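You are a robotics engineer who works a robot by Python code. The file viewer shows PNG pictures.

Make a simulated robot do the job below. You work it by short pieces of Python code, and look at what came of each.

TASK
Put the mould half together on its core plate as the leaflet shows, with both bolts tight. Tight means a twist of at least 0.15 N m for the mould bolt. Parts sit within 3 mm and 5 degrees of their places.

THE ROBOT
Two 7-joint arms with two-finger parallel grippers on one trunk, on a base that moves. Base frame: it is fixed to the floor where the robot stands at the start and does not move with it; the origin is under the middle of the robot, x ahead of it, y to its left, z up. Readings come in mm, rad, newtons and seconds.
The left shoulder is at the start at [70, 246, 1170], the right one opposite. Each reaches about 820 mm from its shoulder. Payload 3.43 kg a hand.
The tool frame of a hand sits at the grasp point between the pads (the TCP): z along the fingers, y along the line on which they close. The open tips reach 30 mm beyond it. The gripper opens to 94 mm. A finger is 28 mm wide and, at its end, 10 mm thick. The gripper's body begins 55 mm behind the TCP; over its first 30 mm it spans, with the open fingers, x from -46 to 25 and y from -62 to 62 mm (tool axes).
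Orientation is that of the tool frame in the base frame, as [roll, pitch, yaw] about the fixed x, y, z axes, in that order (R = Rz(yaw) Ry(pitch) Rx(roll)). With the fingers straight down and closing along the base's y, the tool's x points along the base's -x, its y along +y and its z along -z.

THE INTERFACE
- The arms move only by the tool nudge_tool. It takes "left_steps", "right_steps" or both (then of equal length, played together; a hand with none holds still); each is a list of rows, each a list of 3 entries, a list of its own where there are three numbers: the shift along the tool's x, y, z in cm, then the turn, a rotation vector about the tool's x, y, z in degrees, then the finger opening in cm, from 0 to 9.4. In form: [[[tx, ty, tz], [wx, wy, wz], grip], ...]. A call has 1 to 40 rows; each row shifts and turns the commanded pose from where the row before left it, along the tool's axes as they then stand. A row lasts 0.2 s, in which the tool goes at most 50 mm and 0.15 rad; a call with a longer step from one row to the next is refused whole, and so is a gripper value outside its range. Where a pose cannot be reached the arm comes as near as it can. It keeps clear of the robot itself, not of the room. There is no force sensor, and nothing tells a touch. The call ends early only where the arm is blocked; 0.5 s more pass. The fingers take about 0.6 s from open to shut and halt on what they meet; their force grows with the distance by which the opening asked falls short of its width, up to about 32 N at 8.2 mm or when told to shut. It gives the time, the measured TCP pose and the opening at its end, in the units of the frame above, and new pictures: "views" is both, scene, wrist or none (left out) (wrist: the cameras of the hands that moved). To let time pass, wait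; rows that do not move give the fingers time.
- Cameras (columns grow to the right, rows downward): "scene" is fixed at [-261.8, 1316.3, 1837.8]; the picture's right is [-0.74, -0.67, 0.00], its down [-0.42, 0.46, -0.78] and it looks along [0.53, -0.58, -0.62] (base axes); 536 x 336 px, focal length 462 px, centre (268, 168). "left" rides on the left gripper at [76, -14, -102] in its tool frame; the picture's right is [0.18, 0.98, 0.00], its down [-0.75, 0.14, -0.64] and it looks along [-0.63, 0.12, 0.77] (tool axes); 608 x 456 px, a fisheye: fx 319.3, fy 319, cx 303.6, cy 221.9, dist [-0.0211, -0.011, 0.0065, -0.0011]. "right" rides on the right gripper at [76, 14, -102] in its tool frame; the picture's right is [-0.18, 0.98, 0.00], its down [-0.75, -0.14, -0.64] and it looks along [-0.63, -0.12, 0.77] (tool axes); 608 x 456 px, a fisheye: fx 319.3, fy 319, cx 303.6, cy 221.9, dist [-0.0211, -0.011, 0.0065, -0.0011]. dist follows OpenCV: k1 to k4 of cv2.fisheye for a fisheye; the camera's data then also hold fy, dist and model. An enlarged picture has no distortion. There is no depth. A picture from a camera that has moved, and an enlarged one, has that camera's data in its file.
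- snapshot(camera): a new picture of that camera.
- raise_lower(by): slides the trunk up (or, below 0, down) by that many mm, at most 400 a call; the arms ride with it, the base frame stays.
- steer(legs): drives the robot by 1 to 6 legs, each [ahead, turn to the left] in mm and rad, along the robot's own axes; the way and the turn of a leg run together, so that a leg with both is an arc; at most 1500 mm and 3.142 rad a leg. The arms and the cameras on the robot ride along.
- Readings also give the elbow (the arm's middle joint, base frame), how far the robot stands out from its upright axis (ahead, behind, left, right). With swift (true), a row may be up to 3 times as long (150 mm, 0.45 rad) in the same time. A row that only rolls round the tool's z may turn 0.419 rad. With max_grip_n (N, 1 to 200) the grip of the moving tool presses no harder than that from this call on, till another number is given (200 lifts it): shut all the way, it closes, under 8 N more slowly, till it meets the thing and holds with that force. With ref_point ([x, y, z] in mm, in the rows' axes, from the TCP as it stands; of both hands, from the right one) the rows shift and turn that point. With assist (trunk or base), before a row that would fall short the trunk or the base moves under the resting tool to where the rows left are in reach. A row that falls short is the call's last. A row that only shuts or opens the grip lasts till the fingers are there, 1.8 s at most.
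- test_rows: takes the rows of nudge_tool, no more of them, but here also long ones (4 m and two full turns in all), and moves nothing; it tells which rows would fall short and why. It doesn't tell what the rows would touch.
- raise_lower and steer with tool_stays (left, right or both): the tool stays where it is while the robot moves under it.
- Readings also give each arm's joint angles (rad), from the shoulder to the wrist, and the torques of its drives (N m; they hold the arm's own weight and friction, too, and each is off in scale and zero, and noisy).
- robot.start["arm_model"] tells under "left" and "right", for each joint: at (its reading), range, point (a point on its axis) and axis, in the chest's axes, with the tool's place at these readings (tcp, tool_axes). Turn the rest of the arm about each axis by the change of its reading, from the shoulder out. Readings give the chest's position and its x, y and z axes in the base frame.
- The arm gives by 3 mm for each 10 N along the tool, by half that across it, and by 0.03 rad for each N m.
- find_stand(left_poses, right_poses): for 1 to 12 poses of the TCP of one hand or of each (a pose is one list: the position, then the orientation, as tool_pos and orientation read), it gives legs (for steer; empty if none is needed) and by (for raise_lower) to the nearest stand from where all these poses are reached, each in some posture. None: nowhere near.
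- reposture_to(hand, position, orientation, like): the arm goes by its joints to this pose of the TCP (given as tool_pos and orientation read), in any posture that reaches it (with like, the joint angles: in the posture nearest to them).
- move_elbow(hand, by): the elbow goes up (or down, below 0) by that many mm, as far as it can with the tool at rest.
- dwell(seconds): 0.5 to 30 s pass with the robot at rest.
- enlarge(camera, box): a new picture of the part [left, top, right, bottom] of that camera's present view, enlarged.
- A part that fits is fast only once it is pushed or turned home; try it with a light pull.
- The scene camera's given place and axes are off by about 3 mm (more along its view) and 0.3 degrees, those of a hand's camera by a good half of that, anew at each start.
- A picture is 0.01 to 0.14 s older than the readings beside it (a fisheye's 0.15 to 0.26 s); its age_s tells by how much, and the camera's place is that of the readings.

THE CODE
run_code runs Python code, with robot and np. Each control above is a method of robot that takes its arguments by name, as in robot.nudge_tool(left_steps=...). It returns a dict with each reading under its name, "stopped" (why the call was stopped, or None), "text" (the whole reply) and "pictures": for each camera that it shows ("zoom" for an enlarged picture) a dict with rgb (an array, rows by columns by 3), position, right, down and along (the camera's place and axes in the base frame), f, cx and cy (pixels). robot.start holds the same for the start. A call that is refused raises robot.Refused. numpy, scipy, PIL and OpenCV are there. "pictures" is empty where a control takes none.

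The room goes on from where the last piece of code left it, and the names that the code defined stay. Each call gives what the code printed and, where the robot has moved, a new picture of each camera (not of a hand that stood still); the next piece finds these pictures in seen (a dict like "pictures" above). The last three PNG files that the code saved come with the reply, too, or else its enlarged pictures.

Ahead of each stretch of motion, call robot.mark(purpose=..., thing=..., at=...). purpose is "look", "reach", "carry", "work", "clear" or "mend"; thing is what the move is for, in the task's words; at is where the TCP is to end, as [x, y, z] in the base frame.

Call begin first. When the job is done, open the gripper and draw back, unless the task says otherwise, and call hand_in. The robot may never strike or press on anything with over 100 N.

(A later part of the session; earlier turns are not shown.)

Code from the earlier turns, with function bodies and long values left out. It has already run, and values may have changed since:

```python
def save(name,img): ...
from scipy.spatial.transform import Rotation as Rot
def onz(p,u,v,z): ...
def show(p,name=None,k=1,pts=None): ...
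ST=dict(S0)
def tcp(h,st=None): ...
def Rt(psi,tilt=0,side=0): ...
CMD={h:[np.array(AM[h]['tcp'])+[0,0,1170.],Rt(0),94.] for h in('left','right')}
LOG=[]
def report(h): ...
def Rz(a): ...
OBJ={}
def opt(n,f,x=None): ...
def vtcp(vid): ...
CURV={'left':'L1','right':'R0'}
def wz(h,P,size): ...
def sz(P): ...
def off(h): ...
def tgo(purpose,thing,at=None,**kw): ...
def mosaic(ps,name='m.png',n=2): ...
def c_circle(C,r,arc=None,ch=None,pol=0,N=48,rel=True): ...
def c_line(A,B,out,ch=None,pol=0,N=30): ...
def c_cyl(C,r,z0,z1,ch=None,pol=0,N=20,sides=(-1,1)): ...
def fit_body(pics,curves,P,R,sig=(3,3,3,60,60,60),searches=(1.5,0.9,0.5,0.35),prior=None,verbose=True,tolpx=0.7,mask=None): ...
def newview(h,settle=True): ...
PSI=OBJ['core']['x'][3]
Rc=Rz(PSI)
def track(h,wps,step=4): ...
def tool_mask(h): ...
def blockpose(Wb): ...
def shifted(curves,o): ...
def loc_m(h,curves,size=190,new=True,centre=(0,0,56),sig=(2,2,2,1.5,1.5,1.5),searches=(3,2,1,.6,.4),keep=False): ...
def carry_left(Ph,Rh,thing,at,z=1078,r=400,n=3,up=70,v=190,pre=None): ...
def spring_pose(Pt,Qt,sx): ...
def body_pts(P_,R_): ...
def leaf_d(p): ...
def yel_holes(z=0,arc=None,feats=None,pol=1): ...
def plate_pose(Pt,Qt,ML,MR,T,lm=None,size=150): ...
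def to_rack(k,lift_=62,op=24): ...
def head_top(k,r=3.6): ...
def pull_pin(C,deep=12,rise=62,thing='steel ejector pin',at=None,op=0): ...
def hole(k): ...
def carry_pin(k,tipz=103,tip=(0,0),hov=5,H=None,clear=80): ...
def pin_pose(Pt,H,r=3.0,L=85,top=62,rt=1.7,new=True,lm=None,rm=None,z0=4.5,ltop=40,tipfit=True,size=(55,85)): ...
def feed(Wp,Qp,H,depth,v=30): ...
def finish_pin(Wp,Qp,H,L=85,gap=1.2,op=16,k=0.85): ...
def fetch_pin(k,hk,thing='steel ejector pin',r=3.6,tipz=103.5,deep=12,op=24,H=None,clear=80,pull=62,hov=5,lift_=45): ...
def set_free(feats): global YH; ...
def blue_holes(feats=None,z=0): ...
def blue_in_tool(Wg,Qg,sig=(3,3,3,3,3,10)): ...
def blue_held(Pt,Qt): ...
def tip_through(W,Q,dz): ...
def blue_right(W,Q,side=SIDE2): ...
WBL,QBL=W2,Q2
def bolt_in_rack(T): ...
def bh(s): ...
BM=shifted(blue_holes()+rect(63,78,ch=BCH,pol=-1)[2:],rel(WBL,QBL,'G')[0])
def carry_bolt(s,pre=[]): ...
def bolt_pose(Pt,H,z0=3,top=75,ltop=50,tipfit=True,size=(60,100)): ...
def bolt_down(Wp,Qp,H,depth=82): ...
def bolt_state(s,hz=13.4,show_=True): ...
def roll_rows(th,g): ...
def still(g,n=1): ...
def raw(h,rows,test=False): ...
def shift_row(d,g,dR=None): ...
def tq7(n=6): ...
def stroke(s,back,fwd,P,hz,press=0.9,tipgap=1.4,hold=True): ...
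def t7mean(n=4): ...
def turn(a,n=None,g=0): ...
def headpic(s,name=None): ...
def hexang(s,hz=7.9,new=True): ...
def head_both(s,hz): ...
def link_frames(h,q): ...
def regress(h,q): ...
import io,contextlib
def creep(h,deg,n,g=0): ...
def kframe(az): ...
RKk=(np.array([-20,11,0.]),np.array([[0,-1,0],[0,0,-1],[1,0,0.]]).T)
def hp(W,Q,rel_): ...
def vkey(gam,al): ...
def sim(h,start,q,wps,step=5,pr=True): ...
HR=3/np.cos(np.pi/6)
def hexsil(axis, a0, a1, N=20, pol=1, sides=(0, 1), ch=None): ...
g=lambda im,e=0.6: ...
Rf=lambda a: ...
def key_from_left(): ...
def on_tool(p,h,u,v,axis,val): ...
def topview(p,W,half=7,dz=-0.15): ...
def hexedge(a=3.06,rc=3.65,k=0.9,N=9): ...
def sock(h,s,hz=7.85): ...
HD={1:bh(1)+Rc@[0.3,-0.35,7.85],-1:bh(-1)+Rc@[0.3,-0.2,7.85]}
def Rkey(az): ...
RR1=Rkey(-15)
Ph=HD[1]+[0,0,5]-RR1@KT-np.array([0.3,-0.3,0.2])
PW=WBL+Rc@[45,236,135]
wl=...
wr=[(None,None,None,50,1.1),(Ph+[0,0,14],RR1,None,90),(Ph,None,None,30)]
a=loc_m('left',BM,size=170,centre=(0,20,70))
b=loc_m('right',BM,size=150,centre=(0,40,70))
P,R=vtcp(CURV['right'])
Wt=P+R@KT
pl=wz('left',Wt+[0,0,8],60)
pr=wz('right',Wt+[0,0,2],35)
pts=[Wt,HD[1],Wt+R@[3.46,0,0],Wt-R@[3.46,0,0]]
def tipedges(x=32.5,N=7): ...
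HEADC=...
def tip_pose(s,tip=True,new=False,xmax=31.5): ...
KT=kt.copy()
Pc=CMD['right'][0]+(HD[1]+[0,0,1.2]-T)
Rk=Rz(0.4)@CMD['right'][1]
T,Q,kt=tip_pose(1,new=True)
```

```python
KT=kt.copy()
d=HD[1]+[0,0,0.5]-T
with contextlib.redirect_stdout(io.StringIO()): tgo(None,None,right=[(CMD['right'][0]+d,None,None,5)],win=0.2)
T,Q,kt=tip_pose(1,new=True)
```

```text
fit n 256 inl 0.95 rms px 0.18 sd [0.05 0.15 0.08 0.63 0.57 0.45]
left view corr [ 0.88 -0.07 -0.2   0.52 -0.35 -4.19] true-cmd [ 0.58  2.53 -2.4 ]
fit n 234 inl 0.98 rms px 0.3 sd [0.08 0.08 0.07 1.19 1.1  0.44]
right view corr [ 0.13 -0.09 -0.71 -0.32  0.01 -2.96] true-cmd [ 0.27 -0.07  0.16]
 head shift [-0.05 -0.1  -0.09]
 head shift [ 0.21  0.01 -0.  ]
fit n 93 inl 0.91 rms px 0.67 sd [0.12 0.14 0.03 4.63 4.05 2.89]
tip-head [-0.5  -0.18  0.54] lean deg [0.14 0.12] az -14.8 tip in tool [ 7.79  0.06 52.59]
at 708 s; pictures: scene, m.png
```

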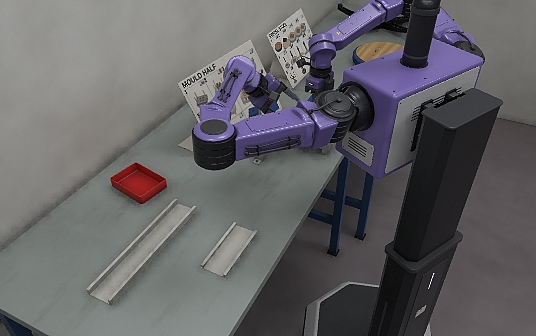

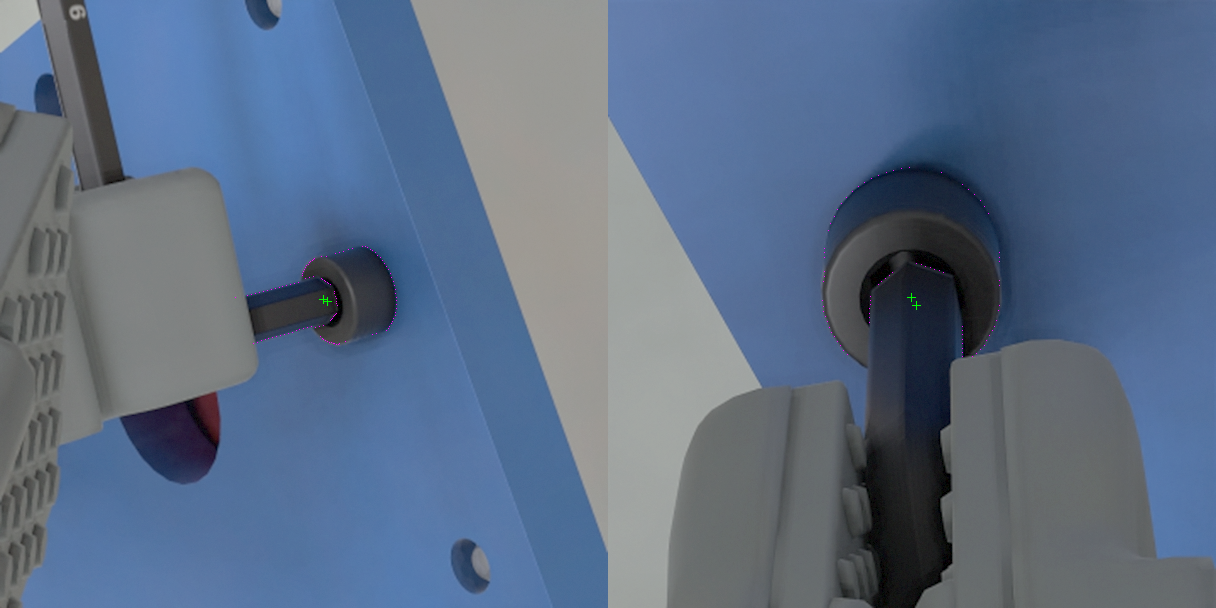

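```python
d=HD[1]-T; d[2]=0; P1=CMD['right'][0]+d
with contextlib.redirect_stdout(io.StringIO()): tgo(None,None,right=[(P1,None,None,5,0.2),(P1-[0,0,2.7],None,None,6)],win=0.2)
report('right')
T,Q,kt=tip_pose(1,tip=False,new=True,xmax=28)
```

```text
right tcp [ 511.5  220.  1058.4] cmd [ 511.04  220.25 1056.38] d [ 0.46 -0.25  2.02] drot [0.14 0.07 0.07] w 5.5 
  q [1.97, 0.326, 1.189, 1.943, 1.442, 1.44, 0.801] elbow [395.4, -75.9, 1357.9] tq [13.26, 1.47, 6.61, -2.58, -0.44, -0.41, 0.0] chest [131.2, 302.8, 1257.3] t 709.0
fit n 261 inl 0.95 rms px 0.23 sd [0.05 0.14 0.08 0.63 0.57 0.46]
left view corr [ 0.77 -0.17  0.25  0.6  -0.94 -4.08] true-cmd [-0.17  2.62 -2.18]
fit n 238 inl 0.97 rms px 0.27 sd [0.08 0.08 0.07 1.12 1.1  0.42]
right view corr [-0.61 -1.11  0.94 -0.16 -1.18 -5.2 ] true-cmd [ 0.5  -0.06  1.86]
 head shift [-0.01 -0.07 -0.1 ]
 head shift [ 0.17  0.   -0.01]
fit n 51 inl 0.45 rms px 0.47 sd [0.12 0.16 0.1  5.69 5.05 2.98]
tip-head [ 0.02  0.05 -0.49] lean deg [-0.08  0.28] az -14.8 tip in tool [ 7.7   0.03 52.6 ]
at 710 s; pictures: scene, m.png
```

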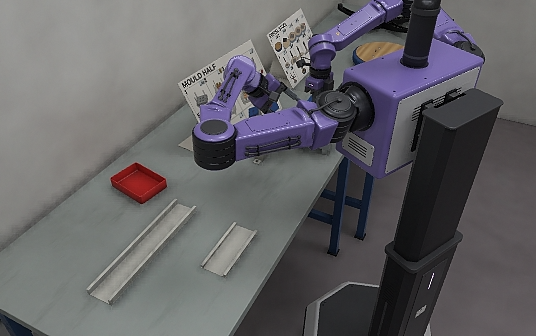

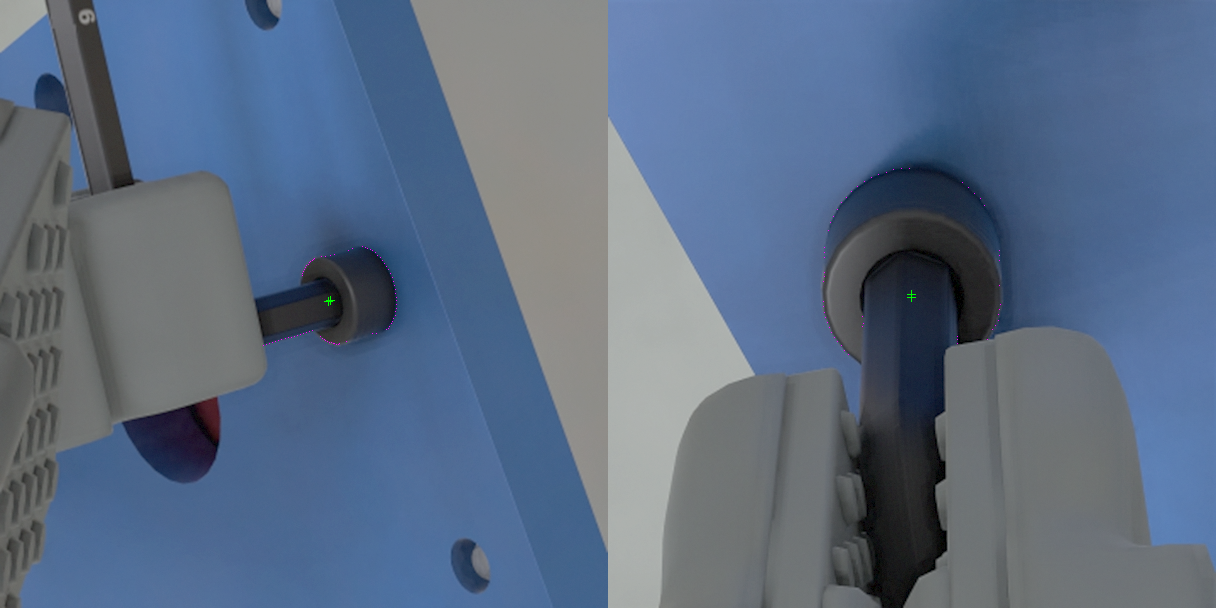

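```python
def key_rows(angs,dz=0,d=(0,0,0)):
    # turn about the key's short arm, + tightens; one row per entry
    rows=[]; n=len(angs); R=CMD['right'][1].copy()
    for a in angs:
        dR=Rot.from_rotvec([0,0,np.radians(a)]).as_matrix(); t=KT-dR@KT+R.T@(np.array(d,float)+[0,0,dz])/n; rows.append([(t/10).tolist(),[0,0,float(a)],0]); R=R@dR
    return rows
def key_turn(angs,dz=0,d=(0,0,0)):
    t0=ST['clock']
    with contextlib.redirect_stdout(io.StringIO()): raw('right',key_rows(angs,dz,d))
    P_,R_=tcp('right'); lag=np.degrees(Rot.from_matrix(R_@CMD['right'][1].T).as_rotvec())[2]
    az=np.degrees(np.arctan2(*(Rc.T@CMD['right'][1][:,0])[1::-1]))
    print('az cmd',az.round(1),'lag',lag.round(2),'d',(P_-CMD['right'][0]).round(1),'tq',ST['right_joint torques'],'w',ST['right_width'],'dt',round(ST['clock']-t0,1))
    return ST['right_joint torques'][6]
base=[l['right_joint torques'][6] for l in LOG if 'right_joint torques' in l and abs(l['right_orientation'][1])<0.05 and abs(abs(l['right_orientation'][0])-3.14)<0.05]
print('right j7 baseline',np.mean(base).round(3),np.std(base).round(3),len(base))
robot.mark(purpose='work',thing='mould bolt',at=[float(x) for x in CMD['right'][0]-[0,0,3]])
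key_turn([1,1,1,0])
```

```text
right j7 baseline -0.029 0.029 38
az cmd -17.6 lag -0.26 d [1.7 0.2 1.2] tq [14.5, 1.71, 8.19, -2.82, -0.2, -0.23, -0.02] w 5.5 dt 0.9
at 710 s; pictures: scene, right
```

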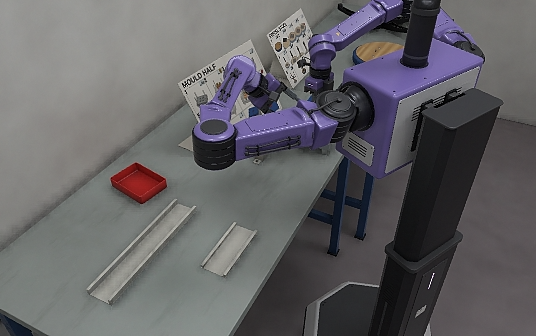

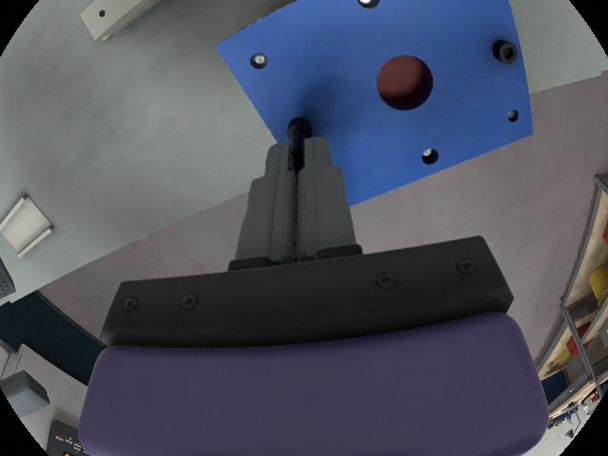

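```python
def key_depth(s):
    loc_m('left',BM,size=170,centre=(0,20*s,70)); loc_m('right',BM,size=150,centre=(0,40*s,70))
    P,R=vtcp(CURV['right']); T=P+R@KT; print('tip-head',Rc.T@(T-HD[s]),'az',np.degrees(np.arctan2(*(Rc.T@R[:,0])[1::-1])).round(2),'lean',np.degrees(Rc.T@R[:,2])[:2],'tq',ST['right_joint torques'])
    ps=[wz('left',HD[s]+[0,0,10],60),wz('right',HD[s]+[0,0,2],30)]
    mosaic([g(show(p,pts=[T,HD[s],T-32.5*R[:,2]-30*R[:,0]])) for p in ps]); return T
T=key_depth(1)
```

```text
fit n 266 inl 0.95 rms px 0.21 sd [0.05 0.14 0.08 0.61 0.55 0.45]
left view corr [ 1.26  0.73  0.09  0.84 -0.63 -3.89] true-cmd [ 0.32  2.78 -2.05]
fit n 233 inl 0.98 rms px 0.32 sd [0.08 0.08 0.07 1.2  1.09 0.44]
right view corr [-0.81 -0.07 -0.59 -0.39  0.22 -2.68] true-cmd [ 0.36 -0.18  0.15]
tip-head [ 0.02  0.07 -2.2 ] az -17.98 lean [-0.    0.29] tq [15.01, 1.45, 8.05, -2.7, -0.24, -0.3, -0.05]
at 711 s; pictures: scene, m.png
```

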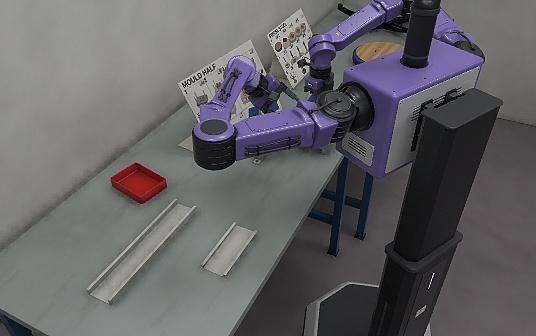

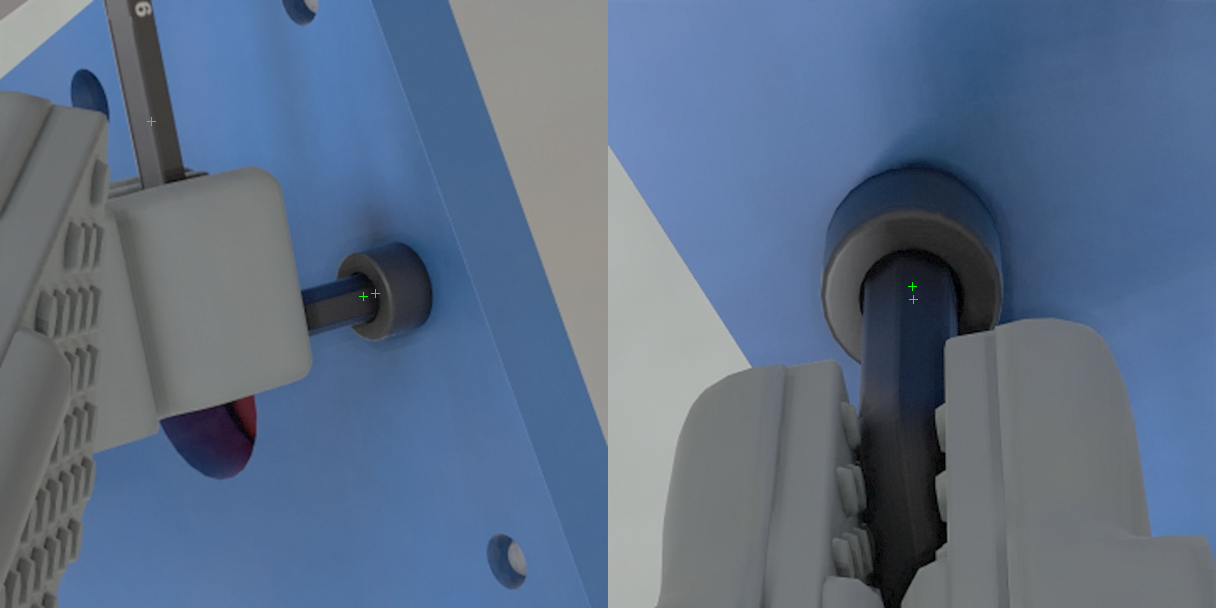

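```python
key_turn([0,0,0],dz=-2.9)
T=key_depth(1)
for i in range(5):
    t=key_turn([1,1])
    if t<-0.029-0.2: break
```

```text
az cmd -17.6 lag -0.14 d [0.5 0.4 0.6] tq [15.36, 1.13, 7.76, -3.28, -0.56, -0.45, -0.01] w 5.5 dt 1.0
fit n 263 inl 0.96 rms px 0.21 sd [0.05 0.14 0.08 0.61 0.55 0.45]
left view corr [ 1.28  0.66 -0.02  0.72 -0.7  -3.25] true-cmd [ 0.05  2.41 -2.07]
fit n 233 inl 0.97 rms px 0.3 sd [0.08 0.08 0.07 1.2  1.09 0.45]
right view corr [-0.01 -0.25 -0.11 -0.99  0.2  -3.98] true-cmd [0.34 0.17 0.64]
tip-head [ 0.01  0.03 -4.6 ] az -17.98 lean [-0.11 -0.12] tq [15.24, 1.0, 8.15, -3.27, -0.47, -0.48, -0.05]
az cmd -19.6 lag -0.09 d [0.3 0.5 0.6] tq [13.88, 1.35, 7.92, -2.74, -0.41, -0.65, 0.01] w 5.5 dt 0.8
az cmd -21.6 lag 0.54 d [0.6 0.4 0.7] tq [14.73, 1.01, 8.45, -3.52, -0.29, -0.33, 0.23] w 5.5 dt 0.6
az cmd -23.6 lag 0.64 d [ 0.2 -0.4  0.7] tq [14.69, 1.61, 8.49, -3.05, -0.24, -0.44, 0.34] w 5.3 dt 0.6
az cmd -25.6 lag 0.98 d [ 0.2 -0.4  0.7] tq [15.24, 1.72, 7.89, -2.66, -0.09, -0.09, 0.39] w 5.3 dt 0.7
az cmd -27.6 lag 0.92 d [ 0.2 -0.5  0.7] tq [14.22, 1.87, 7.9, -2.58, -0.02, 0.08, 0.43] w 5.3 dt 0.7
at 716 s; pictures: scene, right, m.png
```

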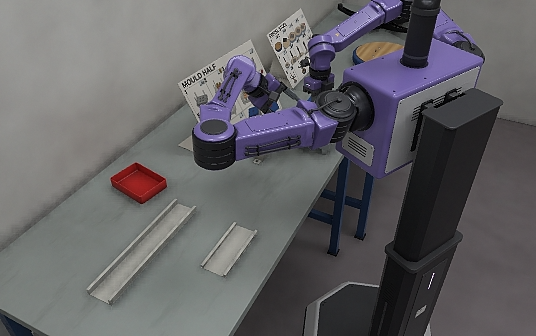

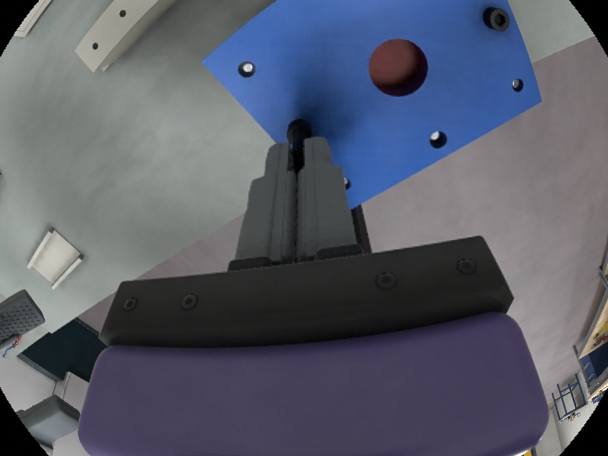

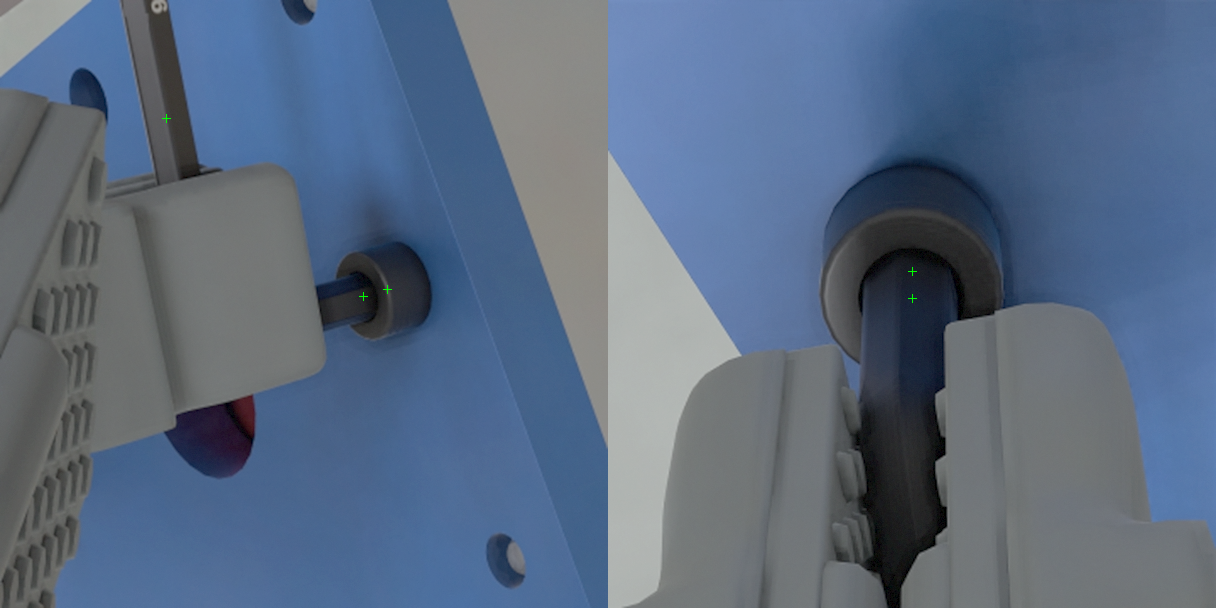

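```python
T=key_depth(1)
key_turn([-1,-1,0])
```

```text
fit n 258 inl 0.96 rms px 0.2 sd [0.05 0.14 0.08 0.61 0.55 0.45]
left view corr [ 0.76  0.14  0.38  0.66 -0.56 -3.74] true-cmd [ 0.42  2.84 -2.16]
fit n 248 inl 0.97 rms px 0.31 sd [0.08 0.08 0.07 1.14 1.07 0.42]
right view corr [ 0.09  0.38  0.41 -0.32 -0.12 -3.08] true-cmd [ 0.44 -0.31  0.69]
tip-head [ 0.03  0.09 -4.57] az -26.99 lean [-0.09  0.34] tq [14.7, 1.87, 7.54, -2.62, 0.04, 0.11, 0.41]
az cmd -25.6 lag 0.01 d [ 0.2 -0.3  0.7] tq [14.58, 2.1, 7.54, -3.14, -0.29, -0.12, -0.02] w 5.3 dt 0.8
at 717 s; pictures: scene, m.png
```

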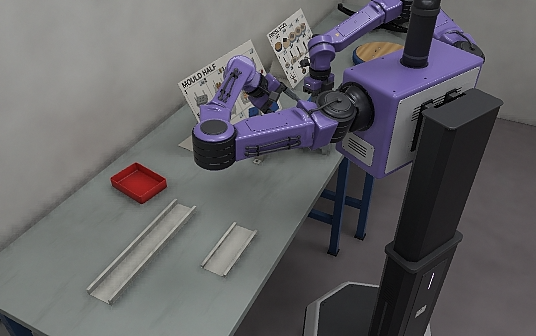

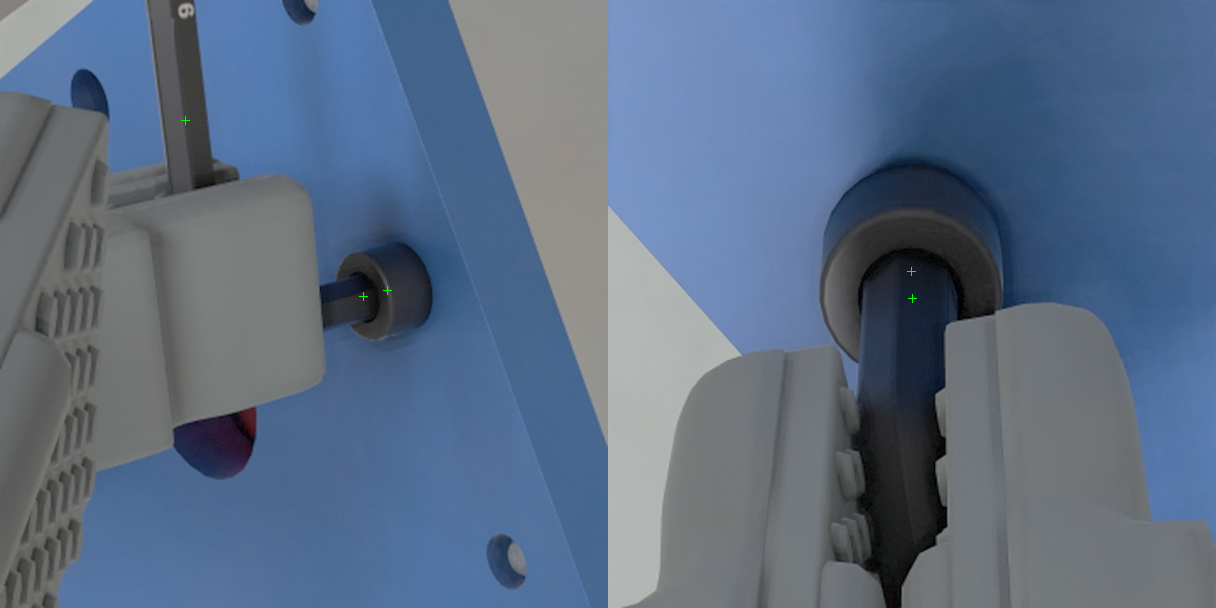

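```python
loc_m('right',BM,size=170,centre=(0,0,70)); W2,a2,im2=sock('right',-1)
P0=CMD['right'][0].copy(); RR2=Rkey(a2-60-2.5); Ph=HD[-1]+[0,0,2.0]-RR2@KT-np.array([0.5,0.2,0.3])
wr=[(P0+[0,0,7],None,None,18),(P0+[0,0,17],None,None,60),(Ph+(P0-Ph)*[.06,.06,0]+[0,0,10],RR2,None,110),(Ph+[0,0,4],None,None,40),(Ph,None,None,15)]
tgo('carry','hex key',right=wr)
def tip_right(s):
    loc_m('right',BM,size=150,centre=(0,40*s,70)); P,R=vtcp(CURV['right']); p=wz('right',HD[s]+[0,0,2],30)
    W,Q=fit_body([p],HEADC,HD[s],np.eye(3),sig=(.6,.6,.15,.1,.1,.1),searches=(1,.6,.35),verbose=False); print(' head shift',Rc.T@(W-HD[s]))
    T=P+R@KT; e=T-(W-Rc@[0.2,0,0]); print('tip-head',Rc.T@e,'az',np.degrees(np.arctan2(*(Rc.T@R[:,0])[1::-1])).round(2),'lean',np.degrees(Rc.T@R[:,2])[:2],'tq',ST['right_joint torques'])
    return e,g(show(p,pts=[T,W,T+R@[HR,0,0]]))
e,im=tip_right(-1); W1,a1,im1=sock('right',1)
loc_m('left',BM,size=170,centre=(0,0,70)); pl=wz('left',HD[-1]+[0,0,6],60)
mosaic([im,g(show(pl,pts=[HD[-1],HD[-1]+e])),im2,im1])
```

```text
fit n 307 inl 0.96 rms px 0.28 sd [0.09 0.07 0.08 0.95 1.19 0.42]
right view corr [ 0.06  0.48 -0.92 -0.42 -0.19 -3.31] true-cmd [ 0.55 -0.14  0.68]
right -1 head [ 0.23 -0.2   7.87] corner angle 47.5 score 1.41 0.45
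13 rows: every row is in reach
right tcp [ 551.   99. 1062.] cmd [ 550.35  100.57 1060.48] d [ 0.65 -1.57  1.52] drot [ 0.26  0.01 -0.28] w 5.3 
  q [2.025, 0.62, 1.063, 1.936, 1.428, 1.461, 0.483] elbow [341.5, -144.1, 1353.2] tq [14.83, -0.57, 7.82, -2.62, -0.12, -0.18, -0.05] chest [132.4, 302.0, 1256.4] t 720.5
fit n 41 inl 0.76 rms px 0.86 sd [0.15 0.24 0.25 1.47 1.49 1.28]
right view corr [-0.3   1.39 -0.85  0.47  0.17  4.68] true-cmd [ 0.78 -0.13  0.4 ]
 head shift [-0.16 -0.33  0.  ]
tip-head [0.59 0.23 2.1 ] az -14.99 lean [0.09 0.32] tq [15.52, -0.79, 8.01, -2.3, -0.06, -0.1, -0.03]
right 1 head [ 0.08 -0.02  7.85] corner angle 16.5 score 0.0 0.0
fit n 94 inl 0.81 rms px 0.81 sd [0.1  0.3  0.16 1.37 1.24 0.99]
left view corr [-0.55  0.38  0.49  0.31  0.83  5.6 ] true-cmd [-0.84  2.98 -2.06]
at 721 s; pictures: scene, right, m.png
```

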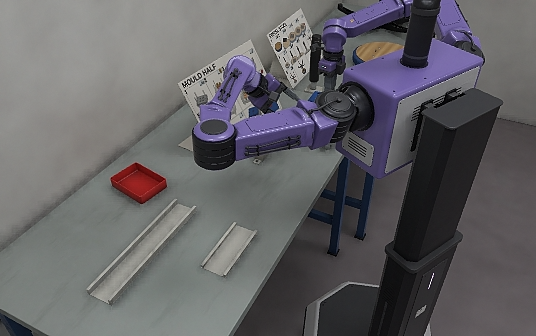

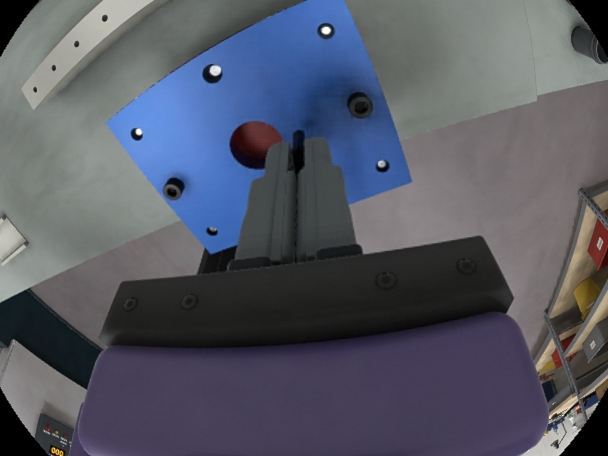

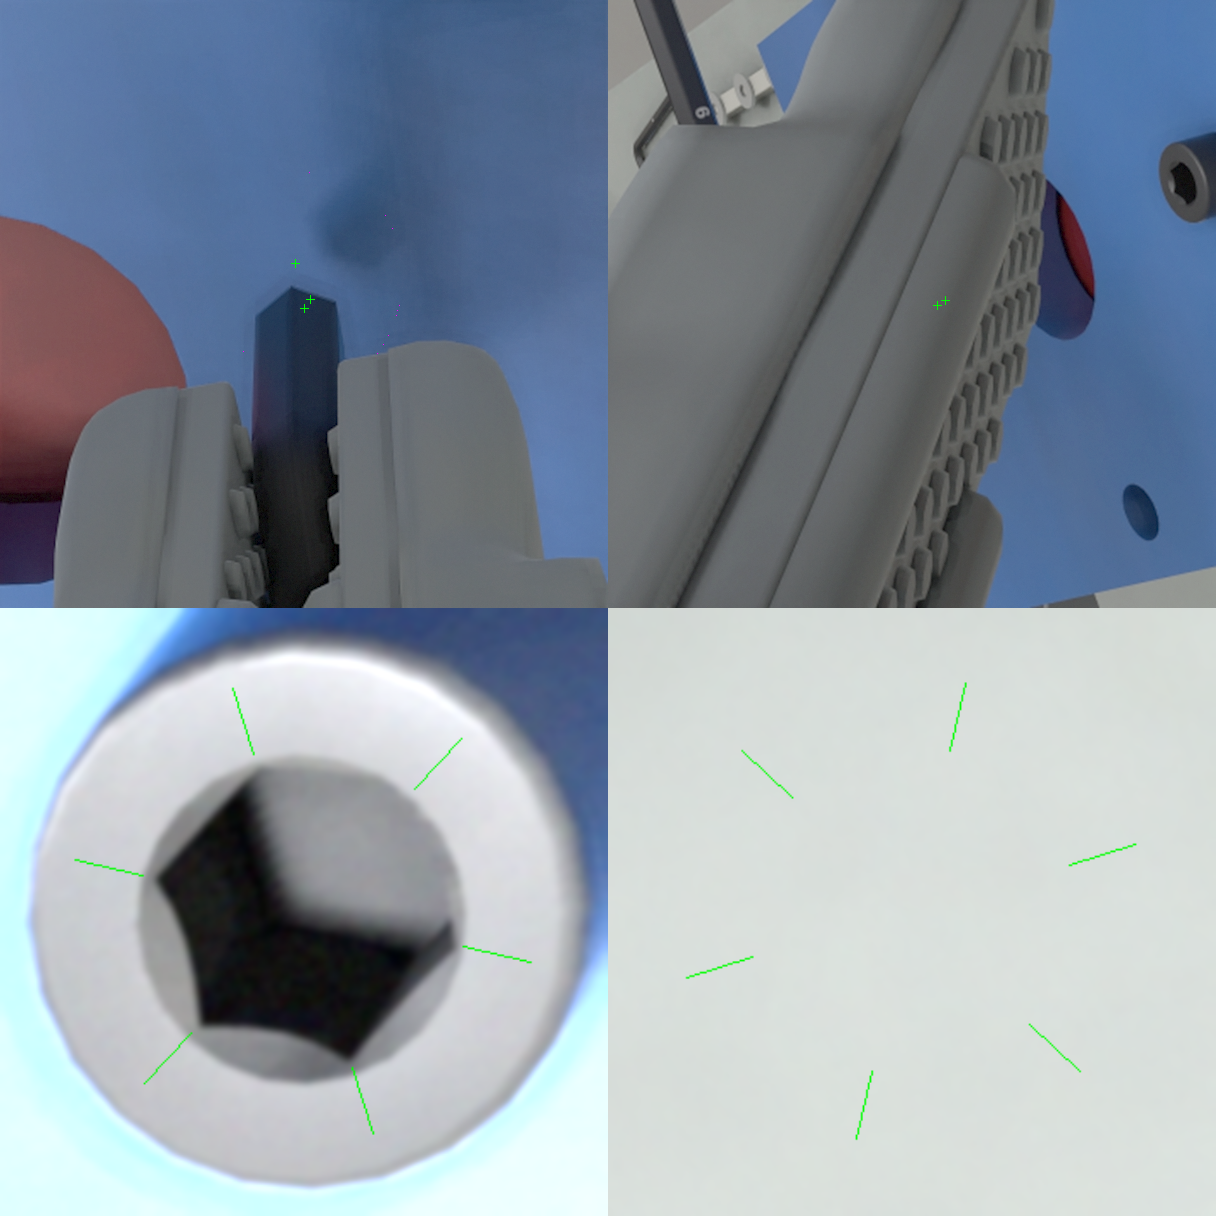

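```python
newview('left'); newview('right')
pr=wz('right',WBL+Rc@[0,-40,0],230); pl=wz('left',WBL+Rc@[0,-20,-50],260); ps=sz(WBL-[0,0,60])
pts=[WBL+Rc@[x,y,0] for x in(-63,63) for y in(-78,78)]+[HD[1],HD[-1]]
mosaic([show(pr,pts=pts),show(pl,pts=pts)]); show(ps,'s.png',k=2,pts=pts)
for l in LOG[-8:]:
    print(l['clock'],l.get('right_tool_pos'),l.get('right_joint torques'),l.get('right_width'),l.get('robot x, y, heading'),l.get('stopped'))
```

```text
714.4 [511.3, 221.1, 1054.2] [14.69, 1.61, 8.49, -3.05, -0.24, -0.44, 0.34] 5.3 [135.7, 301.7, -0.215] None
715.1 [511.3, 221.3, 1054.2] [15.24, 1.72, 7.89, -2.66, -0.09, -0.09, 0.39] 5.3 [135.7, 301.7, -0.215] None
715.8 [511.3, 221.5, 1054.2] [14.22, 1.87, 7.9, -2.58, -0.02, 0.08, 0.43] 5.3 [135.7, 301.7, -0.215] None
716.3 [511.3, 221.5, 1054.2] [14.7, 1.87, 7.54, -2.62, 0.04, 0.11, 0.41] 5.3 [135.7, 301.7, -0.215] None
717.1 [511.3, 221.4, 1054.2] [14.58, 2.1, 7.54, -3.14, -0.29, -0.12, -0.02] 5.3 [135.7, 301.7, -0.215] None
717.6 [511.3, 221.3, 1054.2] [15.1, 1.93, 7.6, -3.18, -0.45, -0.1, 0.02] 5.3 [135.7, 301.7, -0.215] None
720.5 [551.0, 99.0, 1062.0] [14.83, -0.57, 7.82, -2.62, -0.12, -0.18, -0.05] 5.3 [135.7, 301.7, -0.215] None
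721.0 [551.2, 99.2, 1062.0] [15.52, -0.79, 8.01, -2.3, -0.06, -0.1, -0.03] 5.3 [135.7, 301.7, -0.215] None
at 721 s; pictures: m.png, s.png
```

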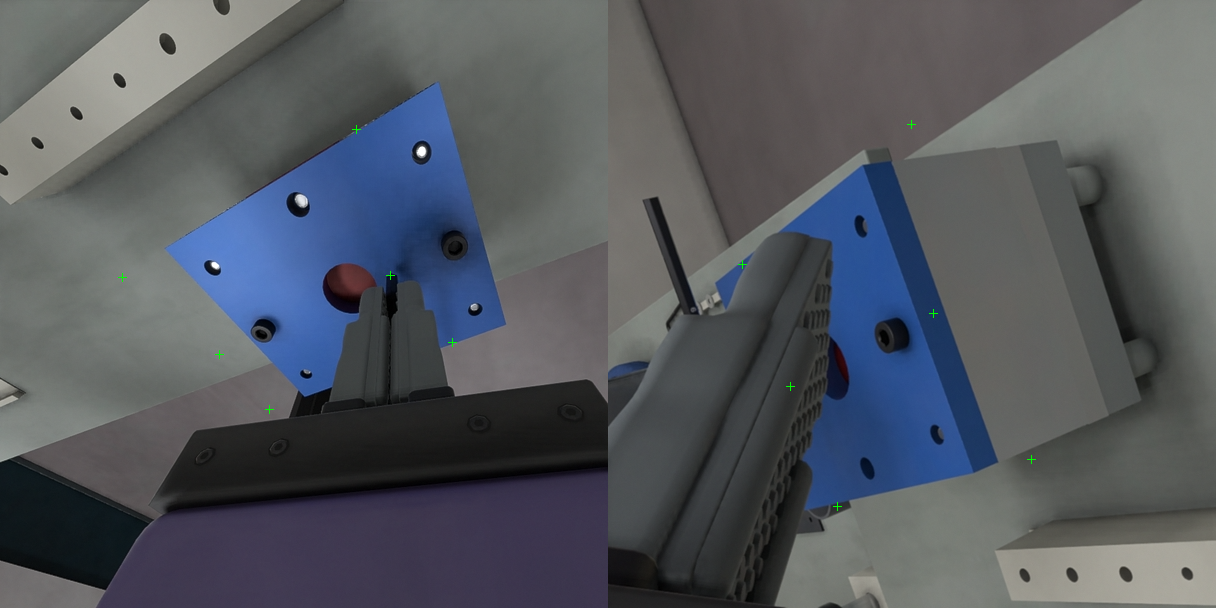

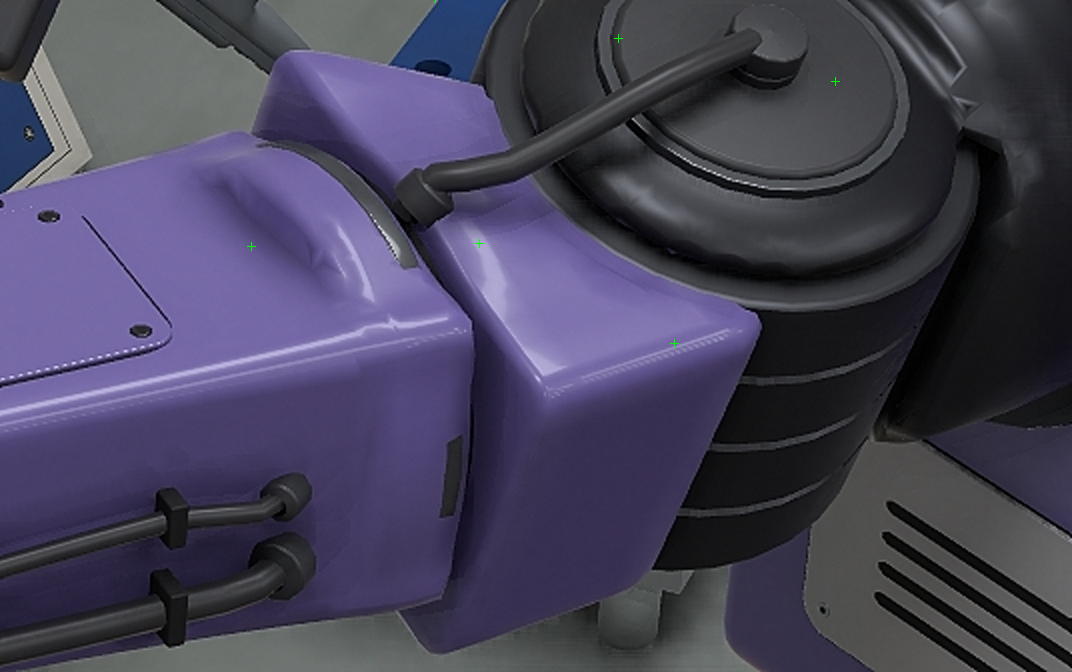

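```python
print({k:(OBJ[k]['m'],OBJ[k]['x']) for k in OBJ if k in('core','G')}, WBL, QBL)
W0=opt('G',(0,0,0)); print(W0)
# first guess from two holes in the right picture
zb=WBL[2]; A=onz(pr,211,267,zb); B=onz(pr,421,152,zb); C_=onz(pr,475,309,zb); D_=onz(pr,306,374,zb)
print([ (Rc.T@(x-WBL)).round(1) for x in(A,B,C_,D_)])
cen=(A+B+C_+D_)/4; yv=(A-B)+(D_-C_); dpsi=np.degrees(np.arctan2(*(Rc.T@yv)[1::-1]))-90; print(Rc.T@(cen-WBL),dpsi)
Q0=Rz(dpsi)@Rc; Wg0=cen+Q0@Rc.T@(W0-WBL)
for h,p in(('right',pr),('left',pl)):
    p['ov']=[]; W,Q=fit_body([p],BM,Wg0,Q0,sig=(3,3,2,3,3,30),searches=(3,2,1,.6,.4),mask=tool_mask(h)); print(h,'shift',Rc.T@(W-W0),'rot deg',np.degrees(Rot.from_matrix(Rc.T@Q).as_rotvec()))
    if h=='right': Wn,Qn=W,Q
mosaic([pr,pl])
```

```text
{'core': ('core', array([539.14, 160.9 , 913.97,  18.26])), 'G': ('grey', array([539.14, 160.9 , 928.12,  18.26]))} [538.51 161.06 998.3 ] [[ 0.95 -0.31  0.  ]
 [ 0.31  0.95  0.  ]
 [-0.   -0.    1.  ]]
[539.14 160.9  928.12]
[array([45.4, 27.1,  0. ]), array([  43.3, -100. ,    0. ]), array([-45.2, -98.9,   0. ]), array([-43.9,  27.9,   0. ])]
[ -0.11 -35.98   0.  ] -0.7657070777611636
fit n 326 inl 0.89 rms px 0.23 sd [0.13 0.1  0.1  1.36 1.69 0.58]
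right shift [ -0.24 -36.51   0.97] rot deg [-0.    0.03 -0.76]
fit n 249 inl 0.84 rms px 0.27 sd [0.09 0.26 0.12 1.27 0.93 0.75]
left shift [ -1.22 -36.59  -0.26] rot deg [ 0.03  0.01 -0.71]
at 721 s; pictures: m.png
```

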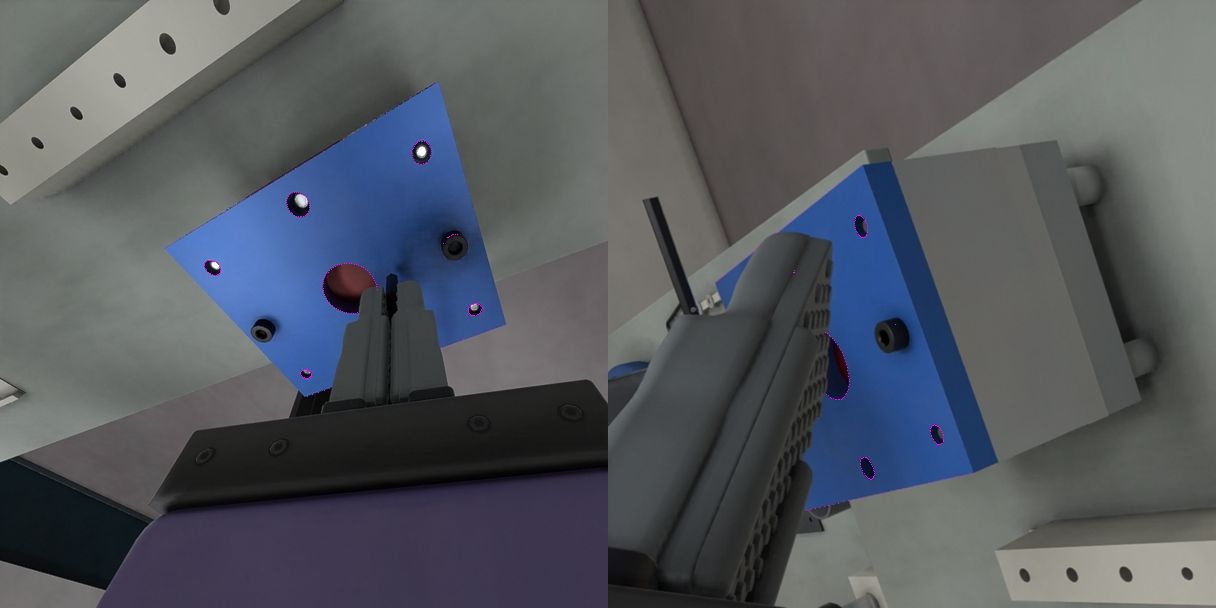

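```python
HOME=dict(W0=W0.copy(),Rc=Rc.copy(),PSI=PSI,WBL=WBL.copy(),QBL=QBL.copy(),G=OBJ['G']['x'].copy(),core=OBJ['core']['x'].copy(),HD={k:v.copy() for k,v in HD.items()})
def set_mould(dx,dy,dpsi):
    global Rc,PSI,WBL,QBL,HD
    d=HOME['Rc']@[dx,dy,0]; dR=Rz(dpsi); f=lambda X:HOME['W0']+d+dR@(X-HOME['W0'])
    Rc=dR@HOME['Rc']; PSI=HOME['PSI']+dpsi; WBL=f(HOME['WBL']); QBL=dR@HOME['QBL']; HD={k:f(v) for k,v in HOME['HD'].items()}
    for k in('G','core'): x=HOME[k].copy(); x[:3]+=d; x[3]+=dpsi; OBJ[k]['x']=x
set_mould(-0.5,-36.5,-0.52)
loc_m('left',BM,size=170,centre=(0,20,70)); loc_m('right',BM,size=190,centre=(0,-20,70))
P,R=vtcp(CURV['right']); Q0=R@RKk[1].T; W0k=P+R@KT-32.5*Q0[:,0]
pl=wz('left',W0k+Q0@[0,62,0],75); pr=wz('right',P+R@[6,0,44],30)
pts=[W0k+Q0@p for p in([0,92,0],[0,50,0],[32.5,-HR,0],[32.5,0,0])]
W1,a1,im1=sock('right',1); W2,a2,im2=sock('right',-1)
mosaic([g(show(pl,pts=pts)),g(show(pr,pts=pts)),im1,im2])
```

```text
fit n 220 inl 0.93 rms px 0.2 sd [0.06 0.17 0.08 0.81 0.6  0.47]
left view corr [-0.12 -0.16  0.23  0.73  0.15  2.78] true-cmd [-0.42  2.44 -2.32]
fit n 321 inl 0.92 rms px 0.24 sd [0.08 0.07 0.07 0.89 1.05 0.4 ]
right view corr [-0.22 -0.12 -1.08  0.41  0.1   3.96] true-cmd [ 0.86 -1.64  0.18]
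right 1 head [ 0.39 -0.16  7.91] corner angle 39.5 score 1.47 0.53
right -1 head [ 0.26 -0.22  7.95] corner angle 46.5 score 1.11 0.34
at 721 s; pictures: m.png
```

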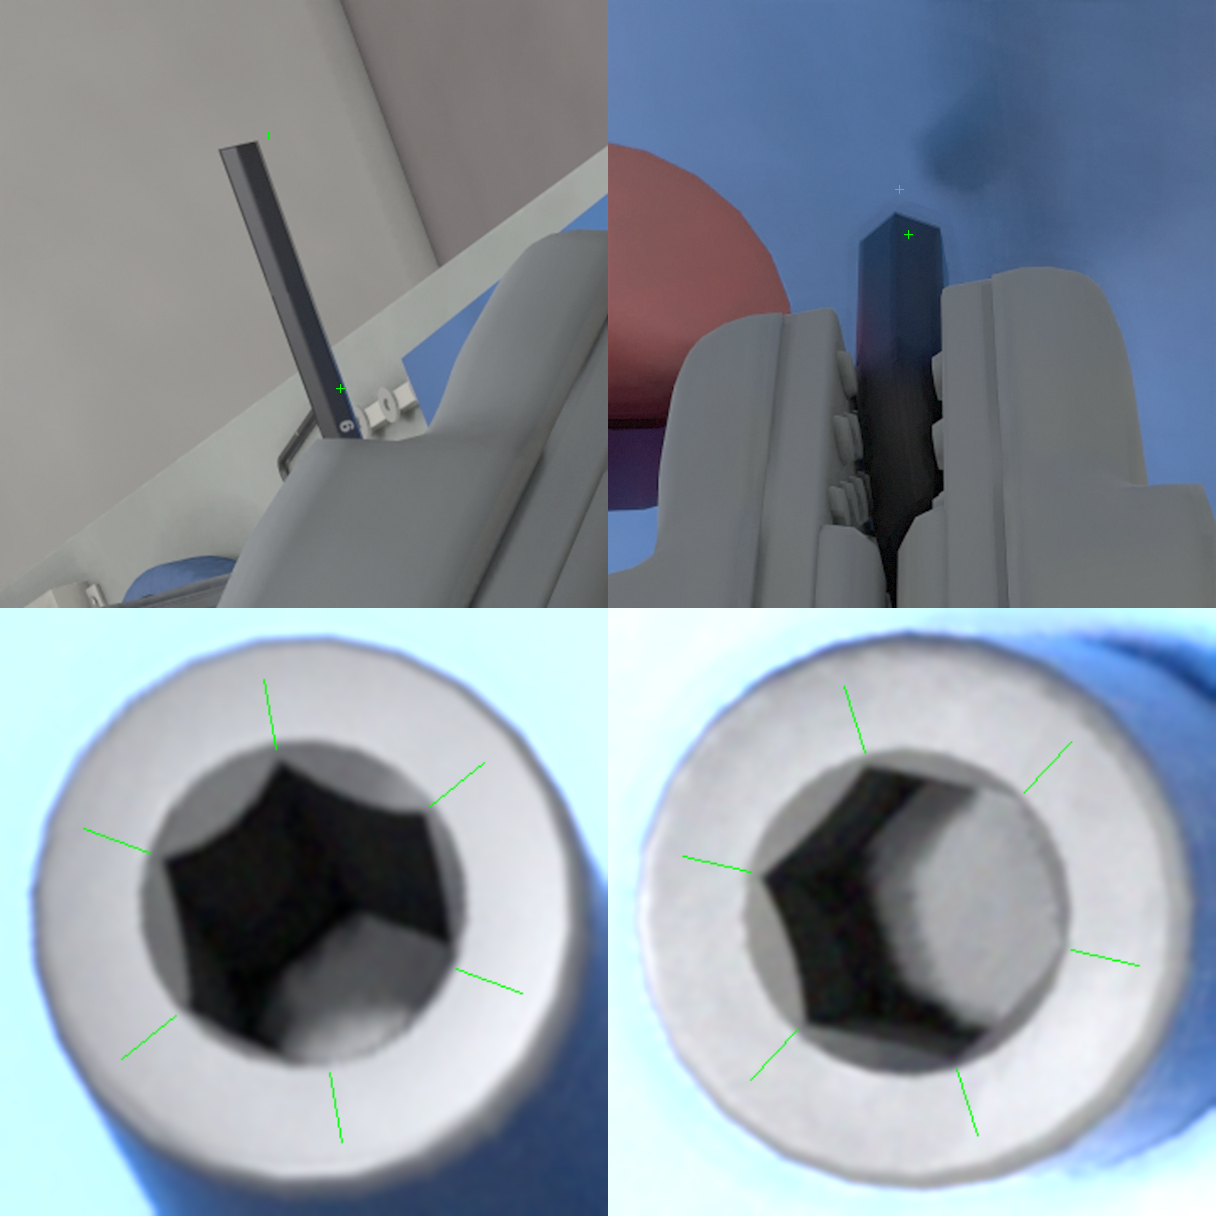

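```python
set_mould(-0.5,-36.5,-0.92)
loc_m('left',BM,size=170,centre=(0,20,70)); loc_m('right',BM,size=190,centre=(0,-20,70))
P,R=vtcp(CURV['right']); Q0=R@Rot.from_rotvec([0,np.radians(-4.3),0]).as_matrix()@RKk[1].T; W0k=P+R@[8.3,0.05,20.9]
pl=wz('left',W0k+Q0@[0,62,0],75); pr=wz('right',P+R@[6,0,44],30)
def mk(p,W):
    Z=(W-P)@R
    return (Z[:,2]>44) if p is pr else ((Z[:,0]<-38)&(Z[:,2]<25))
endl=c_line([-2.5,92,0.9],[2.5,92,0.9],[0,1,0],pol=1,N=3)
Wk,Qk=fit_body([pl,pr],[hexsil(1,48,90,N=40,pol=0),hexsil(0,20,31.5,N=16,pol=0),tipedges()],W0k,Q0,sig=(1.5,1.5,.25,3,3,60),searches=(2,1.2,.7,.4),mask=mk)
KQt=R.T@Qk; KTn=R.T@(Wk+32.5*Qk[:,0]-P); print('corner',R.T@(Wk-P),'tip',KTn,'rot',np.degrees(Rot.from_matrix(KQt@RKk[1]).as_rotvec()))
pts=[Wk+Qk@p for p in([0,92,0],[0,50,0],[32.5,-HR,0],[32.5,0,0])]
mosaic([g(show(pl,pts=pts)),g(show(pr,pts=pts))])
```

```text
fit n 224 inl 0.92 rms px 0.23 sd [0.06 0.17 0.08 0.81 0.6  0.48]
left view corr [ 1.55  0.12  0.14  0.48 -0.37 -3.46] true-cmd [ 1.25  2.72 -2.41]
fit n 319 inl 0.92 rms px 0.23 sd [0.08 0.07 0.07 0.89 1.05 0.4 ]
right view corr [-0.38 -0.11 -1.08 -0.03 -0.1  -2.58] true-cmd [ 0.7  -1.63  0.18]
fit n 112 inl 0.94 rms px 0.38 sd [0.04 0.08 0.09 2.66 1.72 2.92]
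corner [ 8.11 -0.5  20.64] tip [ 5.87 -0.61 53.06] rot [ 0.2  -3.94 -0.02]
at 721 s; pictures: m.png
```

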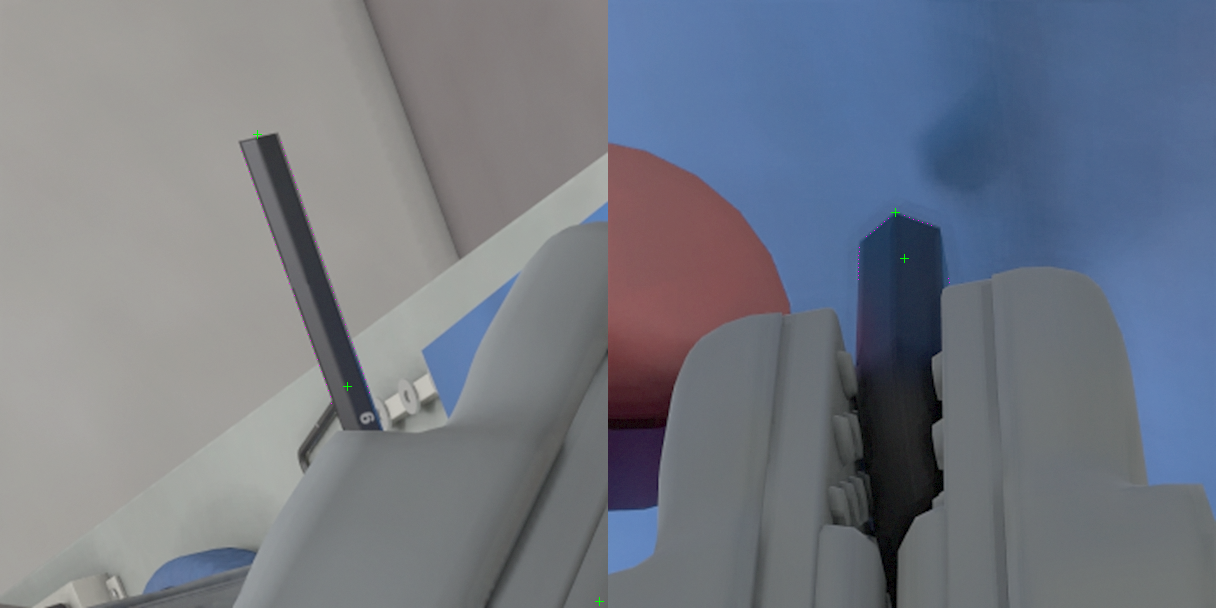

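```python
KT=KTn.copy(); KAX=KQt[:,0].copy()
def Rhand(az): return Rkey(az)@RKk[1].T@KQt.T
def key_az(R): return np.degrees(np.arctan2(*(Rc.T@R@-KQt[:,1])[1::-1]))
def key_rows(angs,dz=0,d=(0,0,0)):
    rows=[]; n=len(angs); R=CMD['right'][1].copy()
    for a in angs:
        dR=Rot.from_rotvec(KAX*np.radians(a)).as_matrix(); t=KT-dR@KT+R.T@(np.array(d,float)+[0,0,dz])/n; rows.append([(t/10).tolist(),(KAX*a).tolist(),0]); R=R@dR
    return rows
def tip_right(s):
    loc_m('right',BM,size=170,centre=(0,35*s,70)); P,R=vtcp(CURV['right']); p=wz('right',HD[s]+[0,0,2],30)
    W,Q=fit_body([p],HEADC,HD[s],np.eye(3),sig=(.6,.6,.15,.1,.1,.1),searches=(1,.6,.35),verbose=False); print(' head shift',Rc.T@(W-HD[s]))
    T=P+R@KT; e=T-W; print('tip-head',Rc.T@e,'az',key_az(R).round(2),'lean',np.degrees(Rc.T@R@KAX)[:2],'tq',ST['right_joint torques'])
    save('m.png',g(show(p,pts=[T,W,T-R@KQt[:,1]*HR]))); return e
P0=CMD['right'][0].copy(); RR2=Rhand(-13.2); o_=off('right'); Ph=HD[-1]+[0,0,1.6]-RR2@KT-np.array([0.6,-0.8,0.3])
tgo('carry','hex key',right=[(P0+(Ph-P0)*0.2+[0,0,5],None,None,40),(Ph+[0,0,5],RR2,None,60),(Ph,None,None,14)])
e=tip_right(-1)
```

```text
8 rows: every row is in reach
right tcp [ 559.8   66.8 1060.3] cmd [ 558.59   65.72 1060.02] d [1.21 1.08 0.28] drot [ 0.21  0.29 -0.1 ] w 5.3 
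  q [2.047, 0.71, 1.023, 1.96, 1.374, 1.417, 0.436] elbow [323.2, -166.0, 1350.9] tq [14.74, -1.51, 7.93, -2.51, -0.12, -0.21, -0.05] chest [132.6, 302.2, 1256.4] t 722.8
fit n 304 inl 0.9 rms px 0.22 sd [0.08 0.09 0.09 0.97 0.96 0.38]
right view corr [-0.12 -1.03 -0.29  0.41 -0.6  -3.18] true-cmd [ 1.39 -0.44 -0.22]
 head shift [-0.04 -0.13 -0.01]
tip-head [0.77 0.41 1.07] az -13.54 lean [-0.12  0.25] tq [15.25, -1.32, 8.12, -2.28, -0.12, -0.11, -0.05]
at 723 s; pictures: scene, right, m.png
```

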